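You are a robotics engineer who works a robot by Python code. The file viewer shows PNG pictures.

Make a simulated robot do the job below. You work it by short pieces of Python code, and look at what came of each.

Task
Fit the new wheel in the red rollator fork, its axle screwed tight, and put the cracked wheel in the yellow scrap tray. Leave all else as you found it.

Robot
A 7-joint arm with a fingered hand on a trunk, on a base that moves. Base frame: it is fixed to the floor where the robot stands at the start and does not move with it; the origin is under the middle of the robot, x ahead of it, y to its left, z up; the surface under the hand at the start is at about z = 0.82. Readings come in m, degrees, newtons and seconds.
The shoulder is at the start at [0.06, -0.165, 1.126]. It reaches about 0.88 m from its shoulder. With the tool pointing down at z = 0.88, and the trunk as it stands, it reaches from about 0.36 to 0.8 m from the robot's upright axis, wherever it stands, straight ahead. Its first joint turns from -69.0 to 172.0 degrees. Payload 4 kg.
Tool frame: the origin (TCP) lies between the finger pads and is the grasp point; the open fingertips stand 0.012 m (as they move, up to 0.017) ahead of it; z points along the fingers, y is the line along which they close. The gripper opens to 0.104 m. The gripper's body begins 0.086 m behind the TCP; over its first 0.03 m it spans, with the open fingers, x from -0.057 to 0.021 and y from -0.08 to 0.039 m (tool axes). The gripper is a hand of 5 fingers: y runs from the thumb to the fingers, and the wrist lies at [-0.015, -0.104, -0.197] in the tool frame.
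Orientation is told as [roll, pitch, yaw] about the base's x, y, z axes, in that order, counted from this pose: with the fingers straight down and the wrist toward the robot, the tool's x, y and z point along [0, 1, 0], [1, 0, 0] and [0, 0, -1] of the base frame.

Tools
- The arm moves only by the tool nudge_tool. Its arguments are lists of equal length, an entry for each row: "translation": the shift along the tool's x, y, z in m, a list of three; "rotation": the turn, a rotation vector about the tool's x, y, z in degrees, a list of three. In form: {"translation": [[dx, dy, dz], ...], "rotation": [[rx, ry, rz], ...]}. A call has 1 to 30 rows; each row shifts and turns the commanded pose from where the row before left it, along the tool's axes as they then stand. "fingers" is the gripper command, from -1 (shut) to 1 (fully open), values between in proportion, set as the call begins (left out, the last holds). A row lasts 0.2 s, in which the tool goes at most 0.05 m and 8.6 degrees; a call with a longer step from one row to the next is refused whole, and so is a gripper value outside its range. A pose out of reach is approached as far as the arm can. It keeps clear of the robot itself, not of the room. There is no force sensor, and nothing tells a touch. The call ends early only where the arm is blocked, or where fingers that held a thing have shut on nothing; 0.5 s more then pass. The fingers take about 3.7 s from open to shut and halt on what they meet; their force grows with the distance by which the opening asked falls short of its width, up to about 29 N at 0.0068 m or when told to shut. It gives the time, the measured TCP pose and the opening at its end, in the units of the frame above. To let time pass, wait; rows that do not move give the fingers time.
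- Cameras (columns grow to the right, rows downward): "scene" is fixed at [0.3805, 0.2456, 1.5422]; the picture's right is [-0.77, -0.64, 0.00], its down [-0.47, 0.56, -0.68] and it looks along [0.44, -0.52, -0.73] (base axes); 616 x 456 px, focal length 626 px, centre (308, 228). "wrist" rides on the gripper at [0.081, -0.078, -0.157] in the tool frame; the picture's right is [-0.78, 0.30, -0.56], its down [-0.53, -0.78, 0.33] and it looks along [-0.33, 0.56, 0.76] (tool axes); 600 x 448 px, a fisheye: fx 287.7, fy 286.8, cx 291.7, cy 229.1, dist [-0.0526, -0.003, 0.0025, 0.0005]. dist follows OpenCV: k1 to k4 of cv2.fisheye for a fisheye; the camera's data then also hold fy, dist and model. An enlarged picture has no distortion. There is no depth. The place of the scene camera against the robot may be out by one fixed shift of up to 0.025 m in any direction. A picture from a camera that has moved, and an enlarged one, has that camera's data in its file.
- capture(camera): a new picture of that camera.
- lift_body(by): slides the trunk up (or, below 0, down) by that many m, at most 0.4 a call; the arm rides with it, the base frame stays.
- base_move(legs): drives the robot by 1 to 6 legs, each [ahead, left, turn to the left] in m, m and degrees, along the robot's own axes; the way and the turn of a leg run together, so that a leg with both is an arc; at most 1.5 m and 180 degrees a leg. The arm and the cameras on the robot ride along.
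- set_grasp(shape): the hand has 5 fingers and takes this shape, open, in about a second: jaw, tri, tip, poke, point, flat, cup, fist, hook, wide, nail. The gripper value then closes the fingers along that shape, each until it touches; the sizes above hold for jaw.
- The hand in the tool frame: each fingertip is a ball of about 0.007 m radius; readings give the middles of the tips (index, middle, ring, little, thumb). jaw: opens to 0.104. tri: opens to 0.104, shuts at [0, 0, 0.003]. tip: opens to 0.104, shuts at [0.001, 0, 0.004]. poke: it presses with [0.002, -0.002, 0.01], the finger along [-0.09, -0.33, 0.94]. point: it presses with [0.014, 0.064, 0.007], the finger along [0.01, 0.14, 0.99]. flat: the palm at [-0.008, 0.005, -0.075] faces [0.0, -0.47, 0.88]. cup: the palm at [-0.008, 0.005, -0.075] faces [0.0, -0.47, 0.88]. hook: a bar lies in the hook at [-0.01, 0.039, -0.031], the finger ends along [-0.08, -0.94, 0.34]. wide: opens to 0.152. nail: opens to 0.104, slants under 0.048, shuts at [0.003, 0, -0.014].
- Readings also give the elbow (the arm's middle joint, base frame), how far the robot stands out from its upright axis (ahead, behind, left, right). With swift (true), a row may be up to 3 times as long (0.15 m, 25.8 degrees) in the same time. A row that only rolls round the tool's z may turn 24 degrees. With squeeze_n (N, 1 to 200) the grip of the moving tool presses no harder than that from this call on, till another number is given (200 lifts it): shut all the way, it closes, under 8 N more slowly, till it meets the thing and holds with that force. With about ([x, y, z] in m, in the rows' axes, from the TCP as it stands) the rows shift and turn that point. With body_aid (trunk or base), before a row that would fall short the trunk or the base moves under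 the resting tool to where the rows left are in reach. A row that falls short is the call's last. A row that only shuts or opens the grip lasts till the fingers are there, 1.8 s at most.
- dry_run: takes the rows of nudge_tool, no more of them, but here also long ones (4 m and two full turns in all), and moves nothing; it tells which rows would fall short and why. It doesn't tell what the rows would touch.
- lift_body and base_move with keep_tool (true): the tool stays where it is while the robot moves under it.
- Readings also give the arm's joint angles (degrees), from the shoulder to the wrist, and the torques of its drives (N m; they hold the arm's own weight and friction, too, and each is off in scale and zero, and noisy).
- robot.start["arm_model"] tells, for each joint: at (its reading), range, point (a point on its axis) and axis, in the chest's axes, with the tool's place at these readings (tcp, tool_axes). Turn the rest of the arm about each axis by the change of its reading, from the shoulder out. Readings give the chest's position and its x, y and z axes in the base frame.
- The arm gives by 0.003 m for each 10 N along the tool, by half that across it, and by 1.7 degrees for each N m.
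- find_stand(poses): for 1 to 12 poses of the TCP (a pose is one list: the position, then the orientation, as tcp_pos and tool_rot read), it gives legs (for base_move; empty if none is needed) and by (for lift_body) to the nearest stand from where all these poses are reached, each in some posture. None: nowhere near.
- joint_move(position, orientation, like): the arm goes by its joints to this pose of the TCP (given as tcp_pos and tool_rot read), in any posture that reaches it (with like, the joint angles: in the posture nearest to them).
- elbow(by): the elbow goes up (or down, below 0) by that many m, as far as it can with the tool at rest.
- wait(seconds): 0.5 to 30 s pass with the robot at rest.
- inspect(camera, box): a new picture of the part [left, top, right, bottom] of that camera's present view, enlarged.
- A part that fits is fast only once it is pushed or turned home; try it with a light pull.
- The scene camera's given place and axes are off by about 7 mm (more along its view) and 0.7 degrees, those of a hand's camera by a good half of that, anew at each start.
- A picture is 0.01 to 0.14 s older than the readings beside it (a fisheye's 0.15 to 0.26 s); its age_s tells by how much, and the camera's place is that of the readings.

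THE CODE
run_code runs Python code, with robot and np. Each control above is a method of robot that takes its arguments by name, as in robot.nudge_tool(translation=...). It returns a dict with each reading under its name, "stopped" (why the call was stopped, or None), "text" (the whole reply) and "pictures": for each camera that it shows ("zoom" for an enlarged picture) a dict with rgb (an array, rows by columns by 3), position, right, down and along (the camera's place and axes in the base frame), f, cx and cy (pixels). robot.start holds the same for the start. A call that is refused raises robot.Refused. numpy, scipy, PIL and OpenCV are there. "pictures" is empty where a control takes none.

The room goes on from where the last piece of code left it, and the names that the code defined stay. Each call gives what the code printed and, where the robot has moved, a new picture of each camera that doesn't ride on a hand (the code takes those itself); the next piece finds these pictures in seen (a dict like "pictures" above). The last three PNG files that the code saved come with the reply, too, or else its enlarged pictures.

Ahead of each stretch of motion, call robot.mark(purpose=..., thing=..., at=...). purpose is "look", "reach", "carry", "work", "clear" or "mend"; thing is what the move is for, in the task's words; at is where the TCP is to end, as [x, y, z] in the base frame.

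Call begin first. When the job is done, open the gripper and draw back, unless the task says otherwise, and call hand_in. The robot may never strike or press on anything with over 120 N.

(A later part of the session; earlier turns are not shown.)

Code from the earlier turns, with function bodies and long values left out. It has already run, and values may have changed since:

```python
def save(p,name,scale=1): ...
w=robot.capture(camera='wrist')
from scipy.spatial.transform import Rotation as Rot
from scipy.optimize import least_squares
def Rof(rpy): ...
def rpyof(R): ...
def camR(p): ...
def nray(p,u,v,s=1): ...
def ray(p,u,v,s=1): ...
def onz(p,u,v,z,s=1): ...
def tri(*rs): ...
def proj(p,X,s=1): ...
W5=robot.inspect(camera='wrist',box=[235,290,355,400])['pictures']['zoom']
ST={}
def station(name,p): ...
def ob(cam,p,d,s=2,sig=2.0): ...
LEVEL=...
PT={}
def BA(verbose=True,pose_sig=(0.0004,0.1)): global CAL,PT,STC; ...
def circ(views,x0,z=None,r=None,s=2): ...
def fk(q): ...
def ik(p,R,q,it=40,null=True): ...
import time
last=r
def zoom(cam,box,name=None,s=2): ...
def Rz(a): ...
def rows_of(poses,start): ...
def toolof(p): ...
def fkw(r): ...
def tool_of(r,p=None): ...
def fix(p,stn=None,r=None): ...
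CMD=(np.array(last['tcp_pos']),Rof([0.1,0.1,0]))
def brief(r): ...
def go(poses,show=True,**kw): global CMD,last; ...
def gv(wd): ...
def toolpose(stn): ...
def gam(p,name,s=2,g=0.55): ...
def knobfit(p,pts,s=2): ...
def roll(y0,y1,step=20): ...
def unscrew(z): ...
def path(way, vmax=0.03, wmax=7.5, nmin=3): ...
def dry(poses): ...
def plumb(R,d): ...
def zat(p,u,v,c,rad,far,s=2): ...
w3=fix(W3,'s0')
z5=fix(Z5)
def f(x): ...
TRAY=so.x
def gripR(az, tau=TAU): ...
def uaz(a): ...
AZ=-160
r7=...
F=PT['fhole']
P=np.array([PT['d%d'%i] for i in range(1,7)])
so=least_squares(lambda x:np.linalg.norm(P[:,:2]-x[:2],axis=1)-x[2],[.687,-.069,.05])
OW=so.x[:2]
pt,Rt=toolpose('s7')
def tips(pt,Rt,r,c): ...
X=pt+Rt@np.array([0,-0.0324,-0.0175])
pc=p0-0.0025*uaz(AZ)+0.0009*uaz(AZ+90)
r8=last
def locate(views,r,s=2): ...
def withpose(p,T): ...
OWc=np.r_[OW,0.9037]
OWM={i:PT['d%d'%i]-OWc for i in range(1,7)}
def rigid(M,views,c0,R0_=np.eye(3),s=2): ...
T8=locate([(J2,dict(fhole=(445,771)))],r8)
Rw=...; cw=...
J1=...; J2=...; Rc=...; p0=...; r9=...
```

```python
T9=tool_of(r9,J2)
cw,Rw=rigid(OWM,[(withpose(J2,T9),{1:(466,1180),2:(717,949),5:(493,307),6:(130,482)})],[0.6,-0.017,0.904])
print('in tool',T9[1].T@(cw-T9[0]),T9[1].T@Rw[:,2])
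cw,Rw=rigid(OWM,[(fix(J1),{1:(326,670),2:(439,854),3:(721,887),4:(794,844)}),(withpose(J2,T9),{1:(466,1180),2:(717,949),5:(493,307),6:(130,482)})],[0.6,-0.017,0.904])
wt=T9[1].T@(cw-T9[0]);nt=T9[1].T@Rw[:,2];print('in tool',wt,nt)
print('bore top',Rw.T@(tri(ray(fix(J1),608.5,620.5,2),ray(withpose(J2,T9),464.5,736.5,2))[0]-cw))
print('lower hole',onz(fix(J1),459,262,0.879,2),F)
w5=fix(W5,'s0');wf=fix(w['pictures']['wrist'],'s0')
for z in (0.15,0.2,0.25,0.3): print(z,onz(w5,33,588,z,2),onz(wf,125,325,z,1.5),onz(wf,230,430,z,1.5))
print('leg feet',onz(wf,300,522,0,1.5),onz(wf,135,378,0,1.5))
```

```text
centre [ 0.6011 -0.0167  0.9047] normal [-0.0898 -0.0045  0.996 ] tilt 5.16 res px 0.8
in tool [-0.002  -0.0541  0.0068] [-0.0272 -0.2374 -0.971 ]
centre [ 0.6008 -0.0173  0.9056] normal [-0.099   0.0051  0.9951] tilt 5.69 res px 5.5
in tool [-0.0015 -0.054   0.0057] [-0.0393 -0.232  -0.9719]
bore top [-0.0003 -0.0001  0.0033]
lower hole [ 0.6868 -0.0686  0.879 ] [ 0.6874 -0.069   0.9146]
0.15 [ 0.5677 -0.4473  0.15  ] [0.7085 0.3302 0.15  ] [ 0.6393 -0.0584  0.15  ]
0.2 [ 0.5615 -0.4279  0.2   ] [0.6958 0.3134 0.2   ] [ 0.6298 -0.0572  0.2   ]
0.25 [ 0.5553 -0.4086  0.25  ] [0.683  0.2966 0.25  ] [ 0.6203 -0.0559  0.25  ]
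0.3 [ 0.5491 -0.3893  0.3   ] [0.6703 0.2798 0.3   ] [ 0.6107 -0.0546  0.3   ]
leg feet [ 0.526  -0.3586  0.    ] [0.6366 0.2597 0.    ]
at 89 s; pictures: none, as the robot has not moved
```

```python
def level(R,n):
    return plumb(R,-n)
robot.mark(purpose='carry',thing='cracked wheel',at=[0.986,0.12,0.845])
Rl=level(gripR(-190),nt);cen=np.array([0.635,0.025,0.975])
poses=path([(CMD[0]+[0,0.008,0.035],level(gripR(-168),nt)),(cen-Rl@wt,Rl)])
if dry(poses):
    r=go(poses);rb=r
    r=robot.base_move(legs=[[0.12,0.2,0]]);print(r['text']);last=r
    time.sleep(0.3)
    wc=robot.capture(camera='wrist')['pictures']['wrist'];save(wc,'a.png',2)
    J3=zoom('wrist',[190,215,390,415]);gam(J3,'c.png',2,0.7)
```

```text
every row is in reach
t 90.9 tcp [0.5805, 0.0365, 0.9684] [-2.3, 13.1, 169.2] open 0.0139 stopped None 
  tips [[0.0082, 0.0123, 0.0041], [-0.0089, 0.012, 0.0045], [0.0013, -0.0173, 0.0028]] 
  q [119.9, 24.8, -113.8, 110.9, -42.3, 72.8, 79.0] tau [11.1, 0.42, 7.84, -2.37, 0.33, 0.1, -0.34] chest [0.2113, 0.0274, 1.1271]
t: 93.1
tcp_pos: [0.7012, 0.24, 0.9678]
tool_rot: [-2.3, 13.5, 168.9]
opening: 0.0129
shape: tri
fingertips: [[0.0082, 0.0123, 0.0041], [-0.0089, 0.012, 0.0045], [-0.0254, -0.0037, -0.0646], [-0.0372, -0.0043, -0.0707], [0.0013, -0.0173, 0.0028]]
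joint angles: [120.0, 24.7, -113.8, 111.1, -42.6, 72.5, 79.2]
joint torques: [11.71, 0.52, 7.6, -2.51, 0.35, 0.18, -0.27]
elbow: [0.6701, -0.057, 1.2771]
trunk travel left (down, up): [-0.622, 0.288]
robot x, y, heading: [0.3287, 0.2379, -0.1]
stands out: [0.487, 0.24, 0.24, 0.363]
chest position: [0.3316, 0.2331, 1.1265]
chest axes: [[1.0, -0.0012, -0.0028], [0.0012, 1.0, 0.0013], [0.0028, -0.0013, 1.0]]
at 93 s; pictures: scene, a.png, c.png
```

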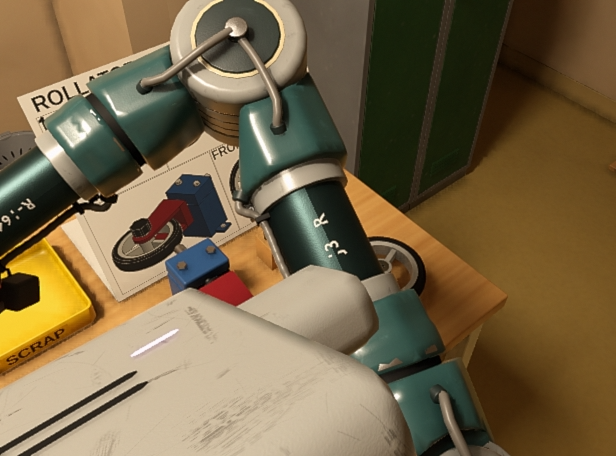

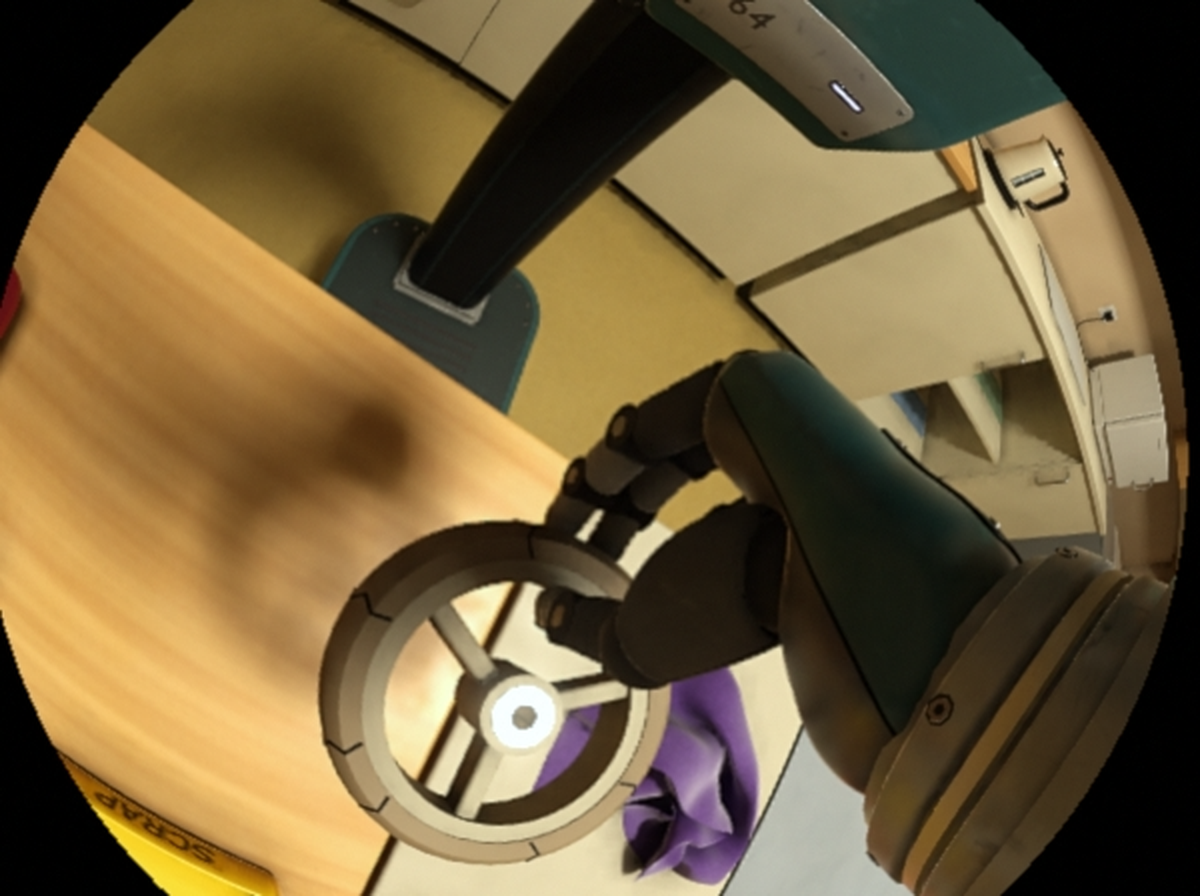

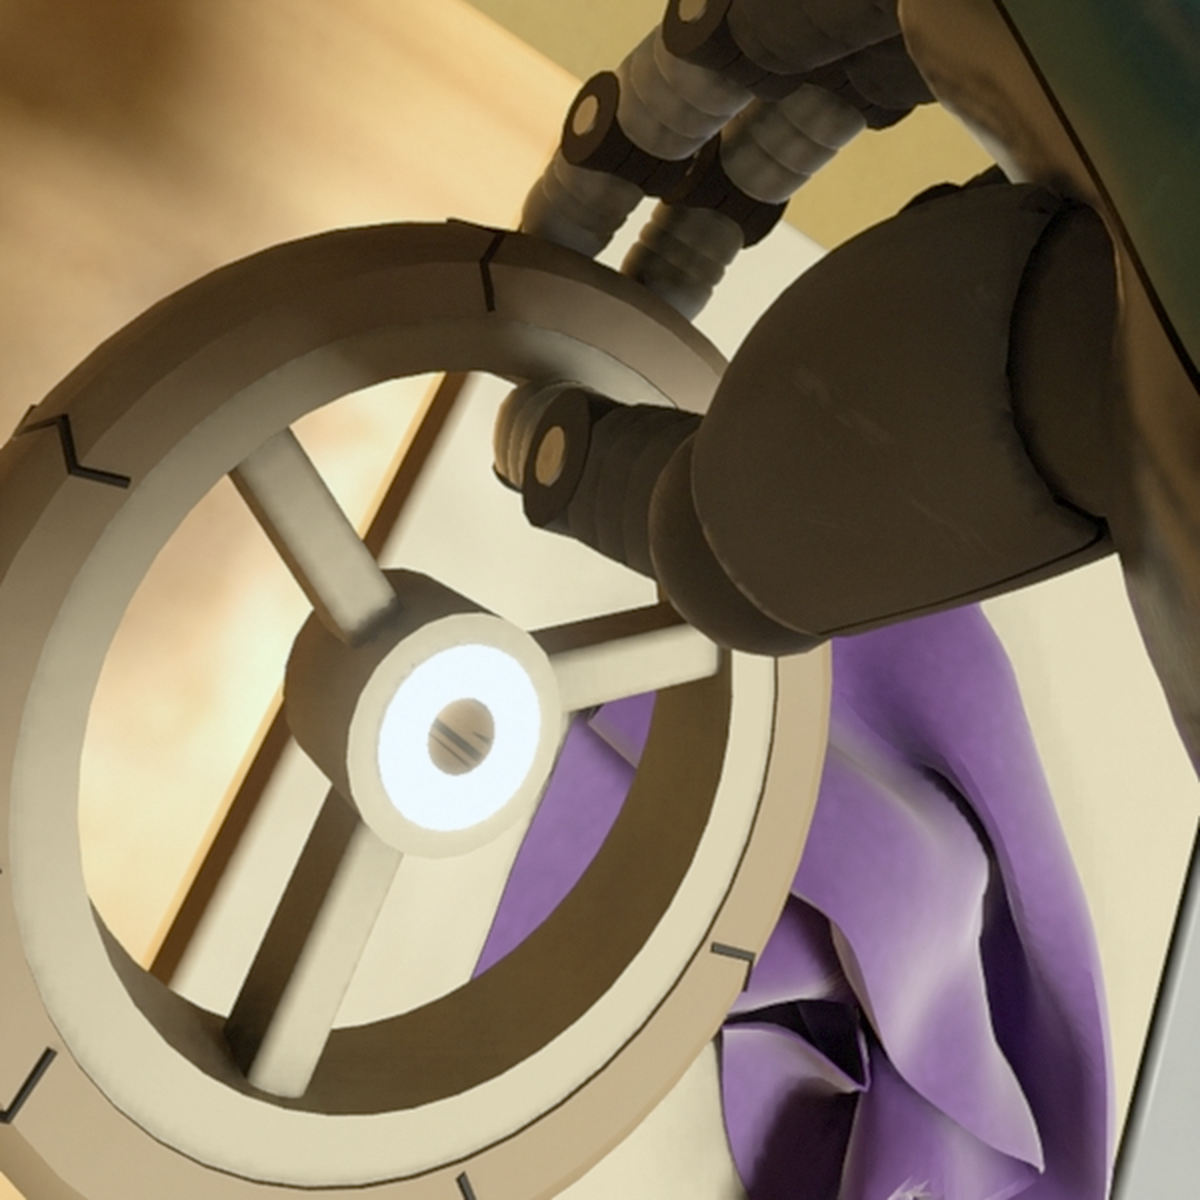

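```python
CMD=tool_of(last,J3)
cw,Rw=rigid(OWM,[(withpose(J3,CMD),{1:(461,1175),2:(713,947),5:(492,309),6:(129,483)})],[0.755,0.23,0.975],Rz(-30))
wt=CMD[1].T@(cw-CMD[0]);nt=CMD[1].T@Rw[:,2];print(wt,nt)
Rl=level(gripR(-235),nt);cen=np.r_[TRAY[:2],0.892]+0.014*uaz(-55);pl=cen-Rl@wt
poses=path([(pl+[-0.06,0.025,0.04],level(gripR(-226),nt)),(pl,Rl)],vmax=0.028)
if dry(poses+[(pl-[0,0,0.042],Rl)]):
    robot.mark(purpose='carry',thing='cracked wheel',at=(pl-[0,0,0.04]).tolist())
    r=go(poses);time.sleep(0.3);r10=last
    wc=robot.capture(camera='wrist')['pictures']['wrist'];save(wc,'a.png',2)
    J3=zoom('wrist',[140,195,392,447]);gam(J3,'c.png',2,0.8)
```

```text
centre [0.7551 0.232  0.9729] normal [ 0.0136 -0.0145  0.9998] tilt 1.14 res px 0.6
[-0.0021 -0.0541  0.0078] [-0.027  -0.249  -0.9681]
every row is in reach
t 96.1 tcp [0.9844, 0.1247, 0.8855] [-1.6, 14.3, 124.7] open 0.0123 stopped None 
  tips [[0.008, 0.013, 0.0039], [-0.0092, 0.0139, 0.0044], [0.0, -0.016, 0.0032]] 
  q [98.7, 16.4, -120.6, 43.0, -40.9, 82.4, 71.8] tau [17.19, -1.17, 5.32, -3.53, 0.31, 0.28, -0.35] chest [0.3343, 0.2343, 1.1256]
at 96 s; pictures: scene, a.png, c.png
```

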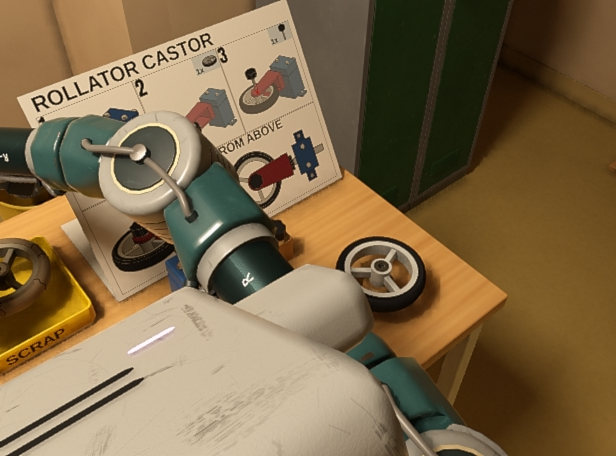

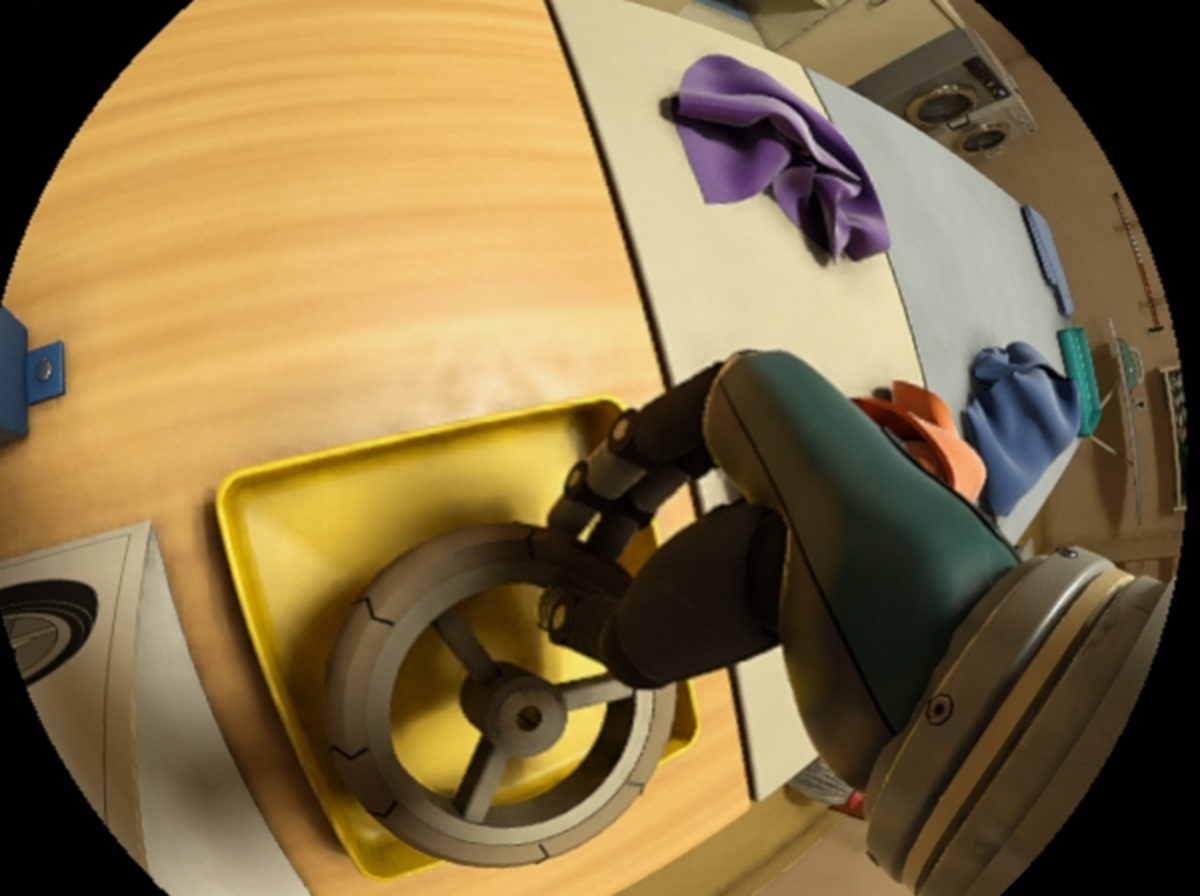

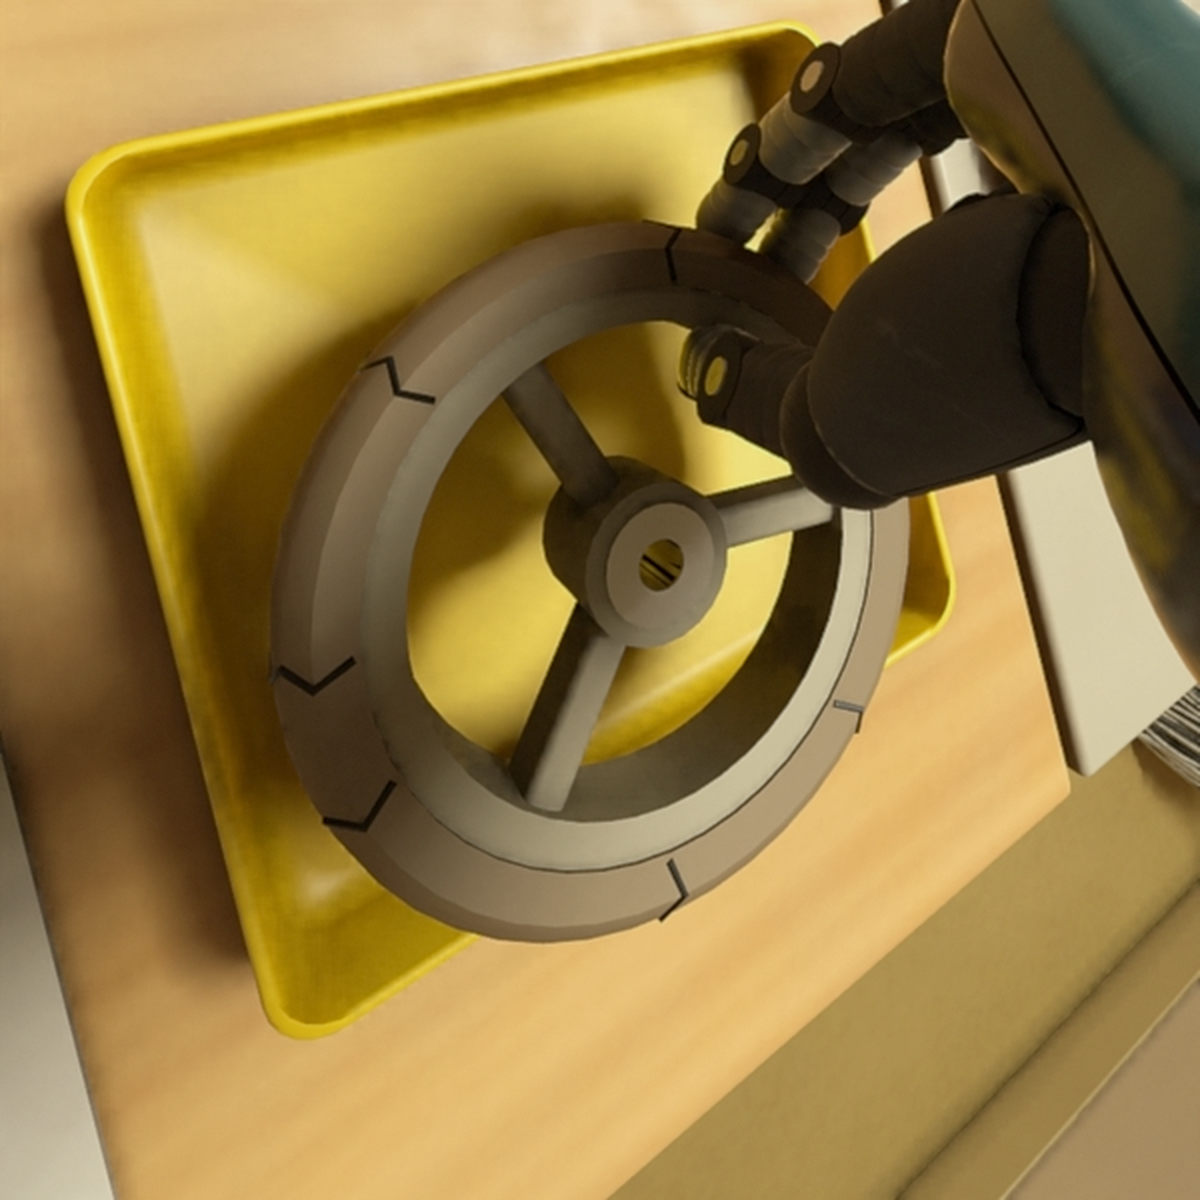

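```python
T10=locate([(wc,dict(footL=(44,369),shBL=(134,535),shBLo=(151,521),fl1=(62,394),fl2=(62,341)))],r10)
j3=withpose(J3,T10)
cw,Rw=rigid(OWM,[(j3,{1:(671,860),2:(834,705),5:(676,283),6:(434,401)})],[1.01,0.08,0.89],Rz(-75))
wt=T10[1].T@(cw-T10[0]);nt=T10[1].T@Rw[:,2];print(wt,nt,T10[0]-CMD[0])
E={'front':[(w3,[(300,503),(500,713),(700,924)]),(z5,[(20,768),(250,636),(470,511)]),(j3,[(200,133),(700,41)])],
   'right':[(w3,[(860,946),(1030,833)]),(z5,[(290,162),(480,422)]),(j3,[(95,300),(245,900)])],
   'back':[(w3,[(720,389),(1030,733)]),(z5,[(20,184),(170,111)]),(j3,[(450,948),(900,652)])],
   'left':[(w3,[(310,413),(590,333)]),(j3,[(868,245),(940,530)])]}
so=least_squares(f,[1.0,.09,-10,.08,.08,.856],x_scale=[.001,.001,1,.001,.001,.001]);print(so.x,np.abs(so.fun).max());TRAY=so.x
Rtr=Rz(TRAY[2]);print('wheel in tray',Rtr.T@(cw-np.r_[TRAY[:2],0]))
for n,q in [('i',r10['fingertips'][0]),('m',r10['fingertips'][1]),('dip',[0.01,0.021,-0.01]),('pip',[0.012,0.031,-0.034]),('mdip',[-0.009,0.024,-0.011]),('mpip',[-0.009,0.036,-0.036])]: print(n,Rtr.T@(T10[0]+T10[1]@np.array(q)-np.r_[TRAY[:2],0]))
```

```text
locate [-0.0015 -0.0016  0.0036] [-0.171   0.0828 -0.2638] max res 6.7
centre [1.0172 0.0808 0.8952] normal [-0.0256 -0.0072  0.9996] tilt 1.52 res px 1.5
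[-0.0041 -0.0541  0.0077] [ 0.0015 -0.2414 -0.9704] [0.0009 0.0001 0.0031]
[  1.0047   0.0909 -10.289    0.0837   0.0838   0.8561] 0.0017470704176915097
wheel in tray [ 0.0141 -0.0076  0.8952]
i [-0.041   0.0305  0.8819]
m [-0.0294  0.0432  0.8816]
dip [-0.0506  0.0368  0.8933]
pip [-0.0635  0.0461  0.914 ]
mdip [-0.0394  0.0525  0.894 ]
mpip [-0.0525  0.0647  0.9152]
at 96 s; pictures: none, as the robot has not moved
```

```python
T10=locate([(wc,dict(footL=(44,369),shBL=(134,535),shBLo=(151,521)))],r10)
cw=T10[0]+T10[1]@wt;print(cw,tool_of(r10)[0]+tool_of(r10)[1]@wt,proj(withpose(wc,tool_of(r10)),[PT[n] for n in ('footL','shBL','shBLo','fl1','fl2')],2))
p0,Rc=CMD;d=Rtr@np.array([-0.004,-0.002,0]);dz=0.0415
robot.mark(purpose='carry',thing='cracked wheel',at=(p0+d-[0,0,dz]).tolist())
r=go([(p0+d*min(1,3*k)-[0,0,dz*k],Rc) for k in (0.15,0.4,0.65,0.82,0.93,0.98,1)]);time.sleep(0.3)
J4=zoom('wrist',[140,195,392,447]);gam(J4,'c.png',2,0.8)
J5=zoom('scene',[0,220,140,380]);gam(J5,'a.png',1.5,0.8)
```

```text
locate [-0.0018 -0.0017  0.0031] [-0.1703  0.079  -0.1478] max res 6.0
[1.017  0.0808 0.8948] [1.0189 0.0825 0.8915] [[ 37.5843 363.5819]
 [123.9723 529.6554]
 [146.6321 521.1367]
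 [ 56.8769 386.8483]
 [ 56.443  335.0152]]
t 97.6 tcp [0.9787, 0.1222, 0.8436] [-1.6, 14.5, 124.8] open 0.0123 stopped None 
  tips [[0.008, 0.013, 0.0039], [-0.0092, 0.0139, 0.0044], [0.0, -0.016, 0.0032]] 
  q [95.3, 17.1, -120.9, 44.5, -42.1, 78.3, 71.2] tau [17.83, 0.05, 5.17, -2.91, 0.29, 0.17, -0.29] chest [0.3343, 0.2343, 1.1256]
at 98 s; pictures: scene, c.png, a.png
```

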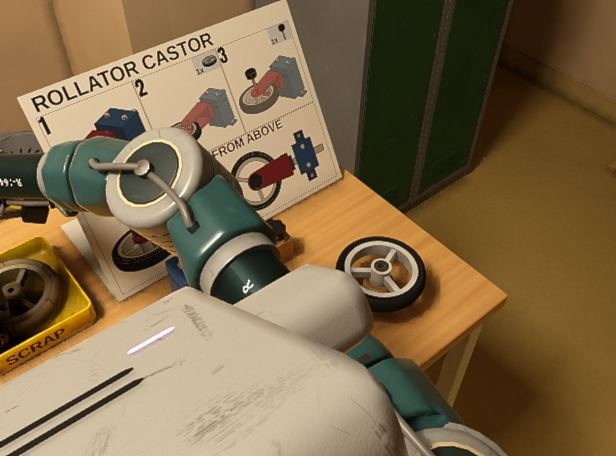

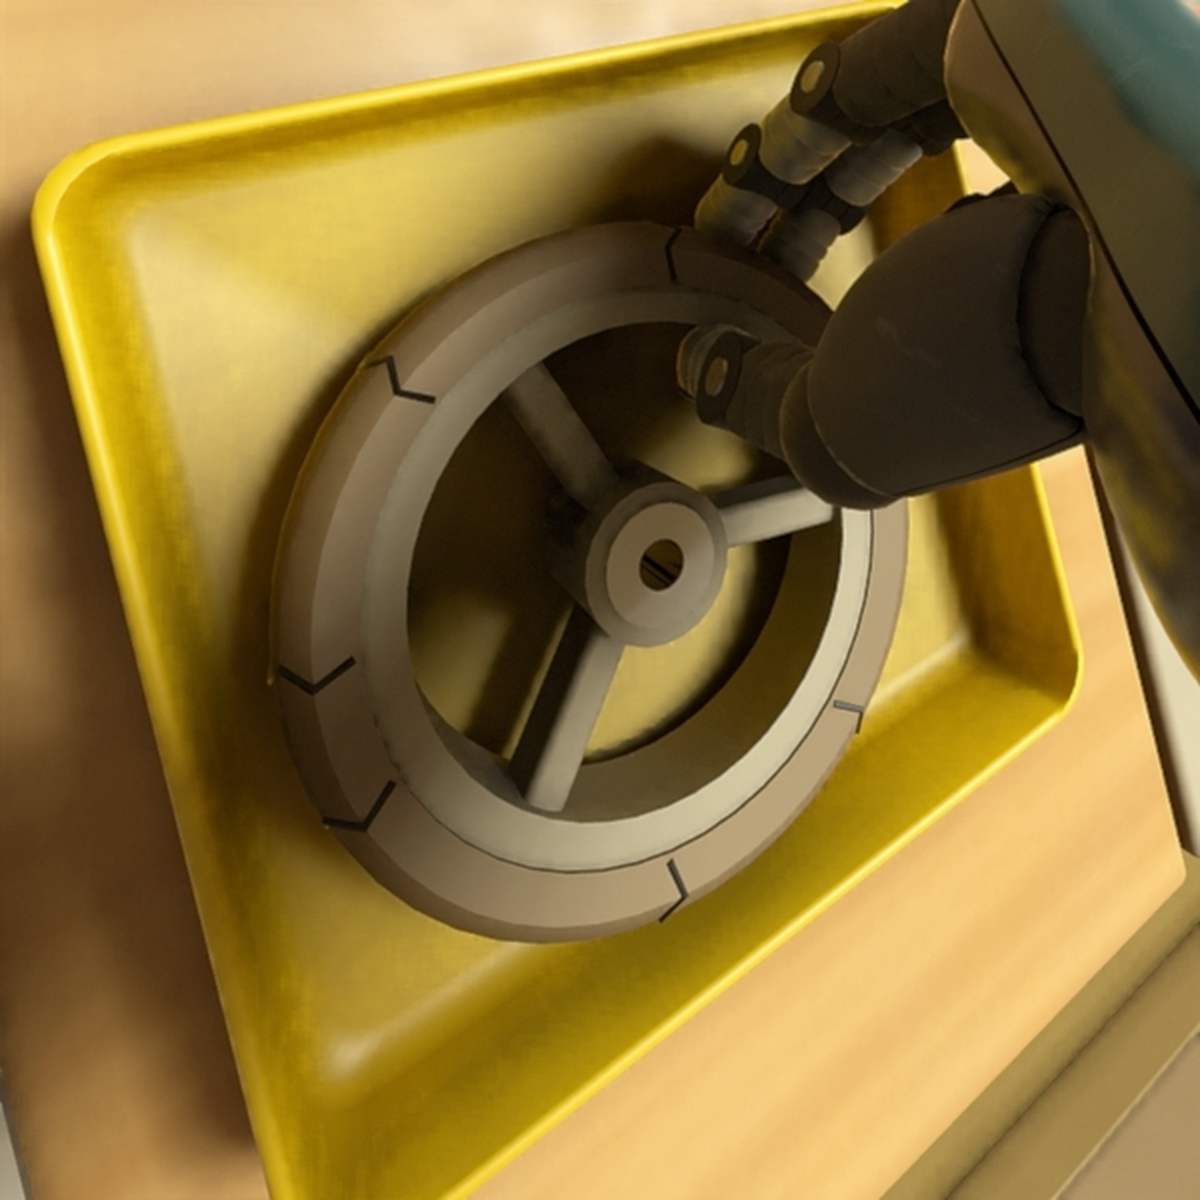

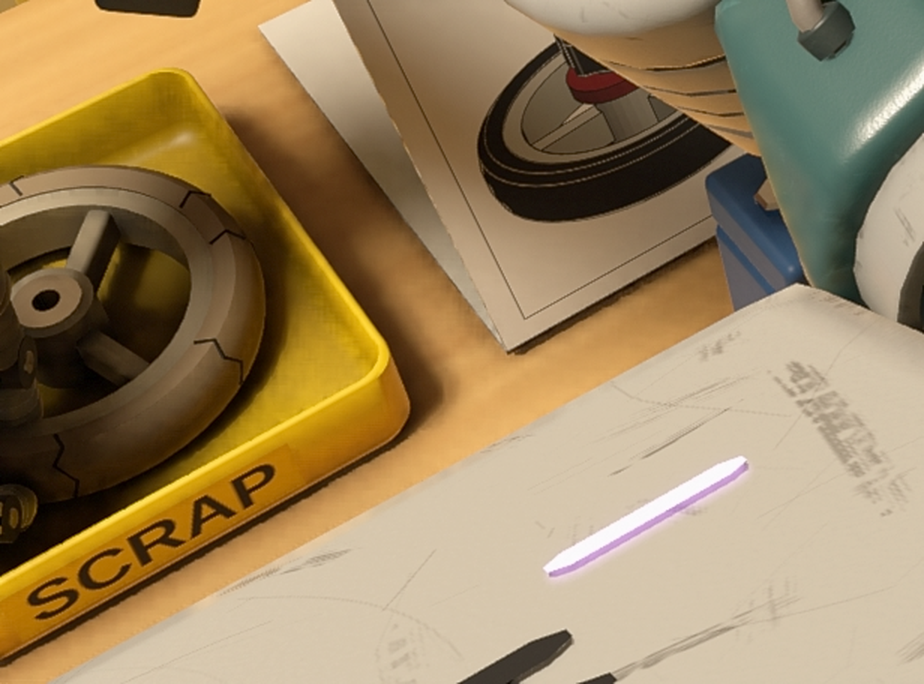

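```python
p0,Rc=CMD
r=go([(p0-[0,0,0.0015],Rc)],show=False)
robot.mark(purpose='clear',thing='cracked wheel',at=[0.965,0.125,0.91])
r=go([CMD],fingers=gv(0.029))
p0=CMD[0]
r=go([(p0+0.001*uaz(125)+[0,0,0.005],Rc),(p0+0.002*uaz(125)+[0,0,0.016],Rc),(p0+0.002*uaz(125)+[0,0,0.032],Rc),(p0+[-0.005,0.002,0.05],Rc),(p0+[-0.014,0.002,0.065],Rc)]);time.sleep(0.3)
J4=zoom('wrist',[110,195,362,447]);gam(J4,'c.png',1.5,0.8)
J5=zoom('scene',[0,220,140,380]);gam(J5,'a.png',1.5,0.8)
```

```text
t 99.7 tcp [0.9779, 0.1222, 0.8418] [-1.5, 14.4, 124.8] open 0.0265 stopped None 
  tips [[0.0072, 0.0211, 0.0047], [-0.0095, 0.0211, 0.0041], [-0.0007, -0.0224, 0.0029]] 
  q [95.0, 16.9, -120.8, 44.1, -42.1, 78.4, 71.0] tau [16.82, -0.38, 4.78, -2.91, 0.38, 0.26, -0.3] chest [0.334, 0.2344, 1.1256]
t 101.3 tcp [0.9647, 0.1242, 0.9062] [-1.5, 14.4, 124.8] open 0.0262 stopped None 
  tips [[0.0072, 0.0211, 0.0047], [-0.0095, 0.0211, 0.0041], [0.0009, -0.0226, 0.0025]] 
  q [103.3, 20.1, -122.2, 52.7, -40.0, 79.8, 75.5] tau [15.74, -1.34, 6.13, -3.46, 0.46, 0.3, -0.32] chest [0.3329, 0.2326, 1.1265]
at 101 s; pictures: scene, c.png, a.png
```

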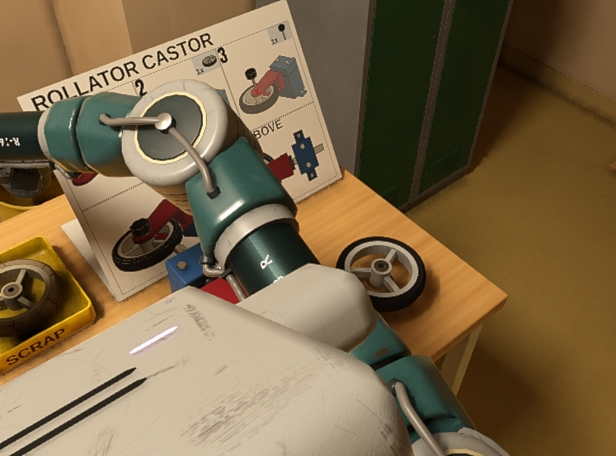

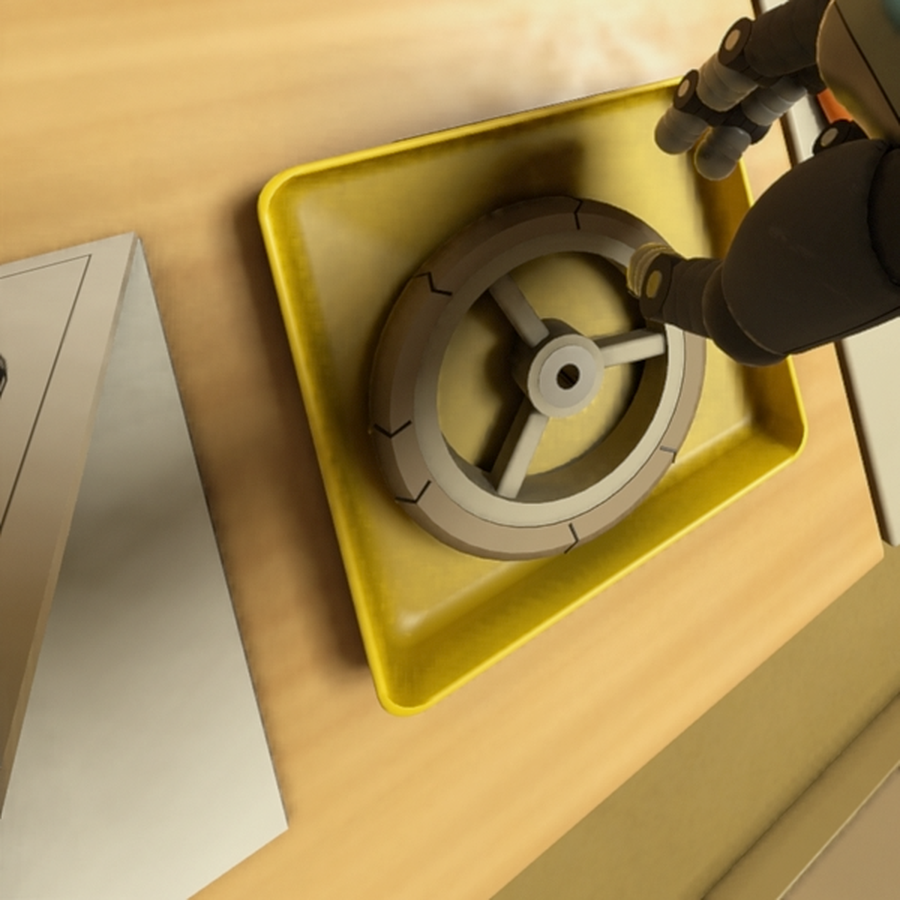

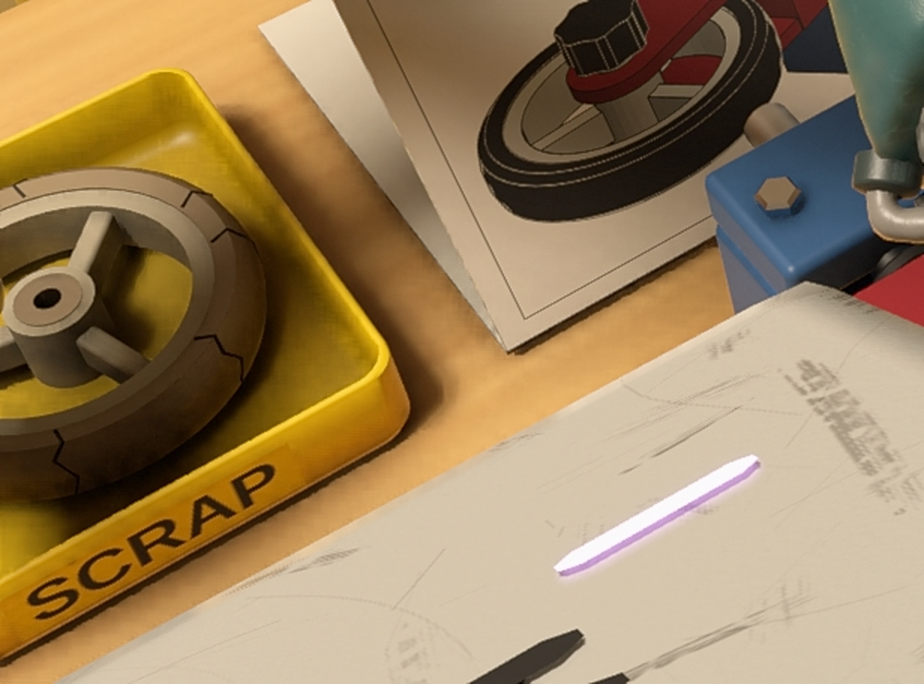

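```python
NWc=np.r_[PT['nbore'][:2],PT['nbore'][2]-0.004];AZ=-141;Rg=gripR(AZ,18);th=np.array([0,-0.0225,0.0028])
pg=np.r_[NWc[:2],NWc[2]-0.0052]+0.0335*uaz(AZ)-Rg@th
robot.mark(purpose='reach',thing='new wheel',at=pg.tolist())
poses=path([([0.87,0.115,0.965],gripR(-218,15)),([0.735,-0.06,0.975],gripR(-155,18))],vmax=0.035,wmax=8)
if dry(poses):
    r=go(poses)
    r=robot.base_move(legs=[[-0.12,-0.205,0]]);print(r['text']);last=r
    time.sleep(0.3)
    wc=robot.capture(camera='wrist')['pictures']['wrist']
    CMD=tool_of(last,wc)
    poses=path([(pg+[0,0,0.03],Rg)],vmax=0.02)
    if not r['stopped'] and dry(poses+[(pg,Rg)]):
        r=go(poses);time.sleep(0.3);r11=last
        wc=robot.capture(camera='wrist')['pictures']['wrist'];save(wc,'a.png',2)
        N1=zoom('wrist',[150,205,370,425]);gam(N1,'b.png',2,0.8)
        N2=zoom('scene',[328,232,432,318]);gam(N2,'c.png',2,0.8)
```

```text
every row is in reach
t 104.5 tcp [0.7353, -0.0607, 0.9752] [-0.3, 18.1, -155.0] open 0.0262 stopped None 
  tips [[0.0072, 0.0211, 0.0047], [-0.0095, 0.0211, 0.0041], [0.0009, -0.0226, 0.0025]] 
  q [129.3, 65.5, -124.7, 114.3, -69.3, 103.4, 18.8] tau [7.47, -8.28, 7.11, -1.96, 0.04, 0.46, -0.31] chest [0.3297, 0.2313, 1.1273]
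t: 106.9
tcp_pos: [0.6177, -0.2639, 0.9743]
tool_rot: [-0.3, 18.1, -154.8]
opening: 0.0262
shape: tri
fingertips: [[0.0072, 0.0211, 0.0047], [-0.0095, 0.0211, 0.0041], [-0.0251, -0.0068, -0.0546], [-0.037, -0.0085, -0.0612], [0.0009, -0.0226, 0.0025]]
joint angles: [129.3, 65.5, -124.8, 114.3, -69.3, 103.4, 18.8]
joint torques: [7.87, -8.28, 7.35, -1.58, 0.07, 0.46, -0.3]
elbow: [0.3965, -0.438, 1.2156]
trunk travel left (down, up): [-0.622, 0.288]
robot x, y, heading: [0.2098, 0.0296, 0.1]
stands out: [0.496, 0.24, 0.24, 0.548]
chest position: [0.2118, 0.0251, 1.126]
chest axes: [[1.0, 0.004, -0.0017], [-0.004, 1.0, 0.0036], [0.0017, -0.0036, 1.0]]
every row is in reach
t 109.2 tcp [0.6, -0.2997, 0.9035] [-0.1, 18.2, -141.3] open 0.0262 stopped None 
  tips [[0.0072, 0.0211, 0.0047], [-0.0095, 0.0211, 0.0041], [0.0009, -0.0226, 0.0025]] 
  q [121.1, 74.2, -125.5, 119.2, -84.5, 100.2, 3.6] tau [7.04, -7.19, 7.8, -0.18, -0.02, 0.6, -0.29] chest [0.2116, 0.0248, 1.1262]
at 109 s; pictures: scene, a.png, b.png, c.png
```

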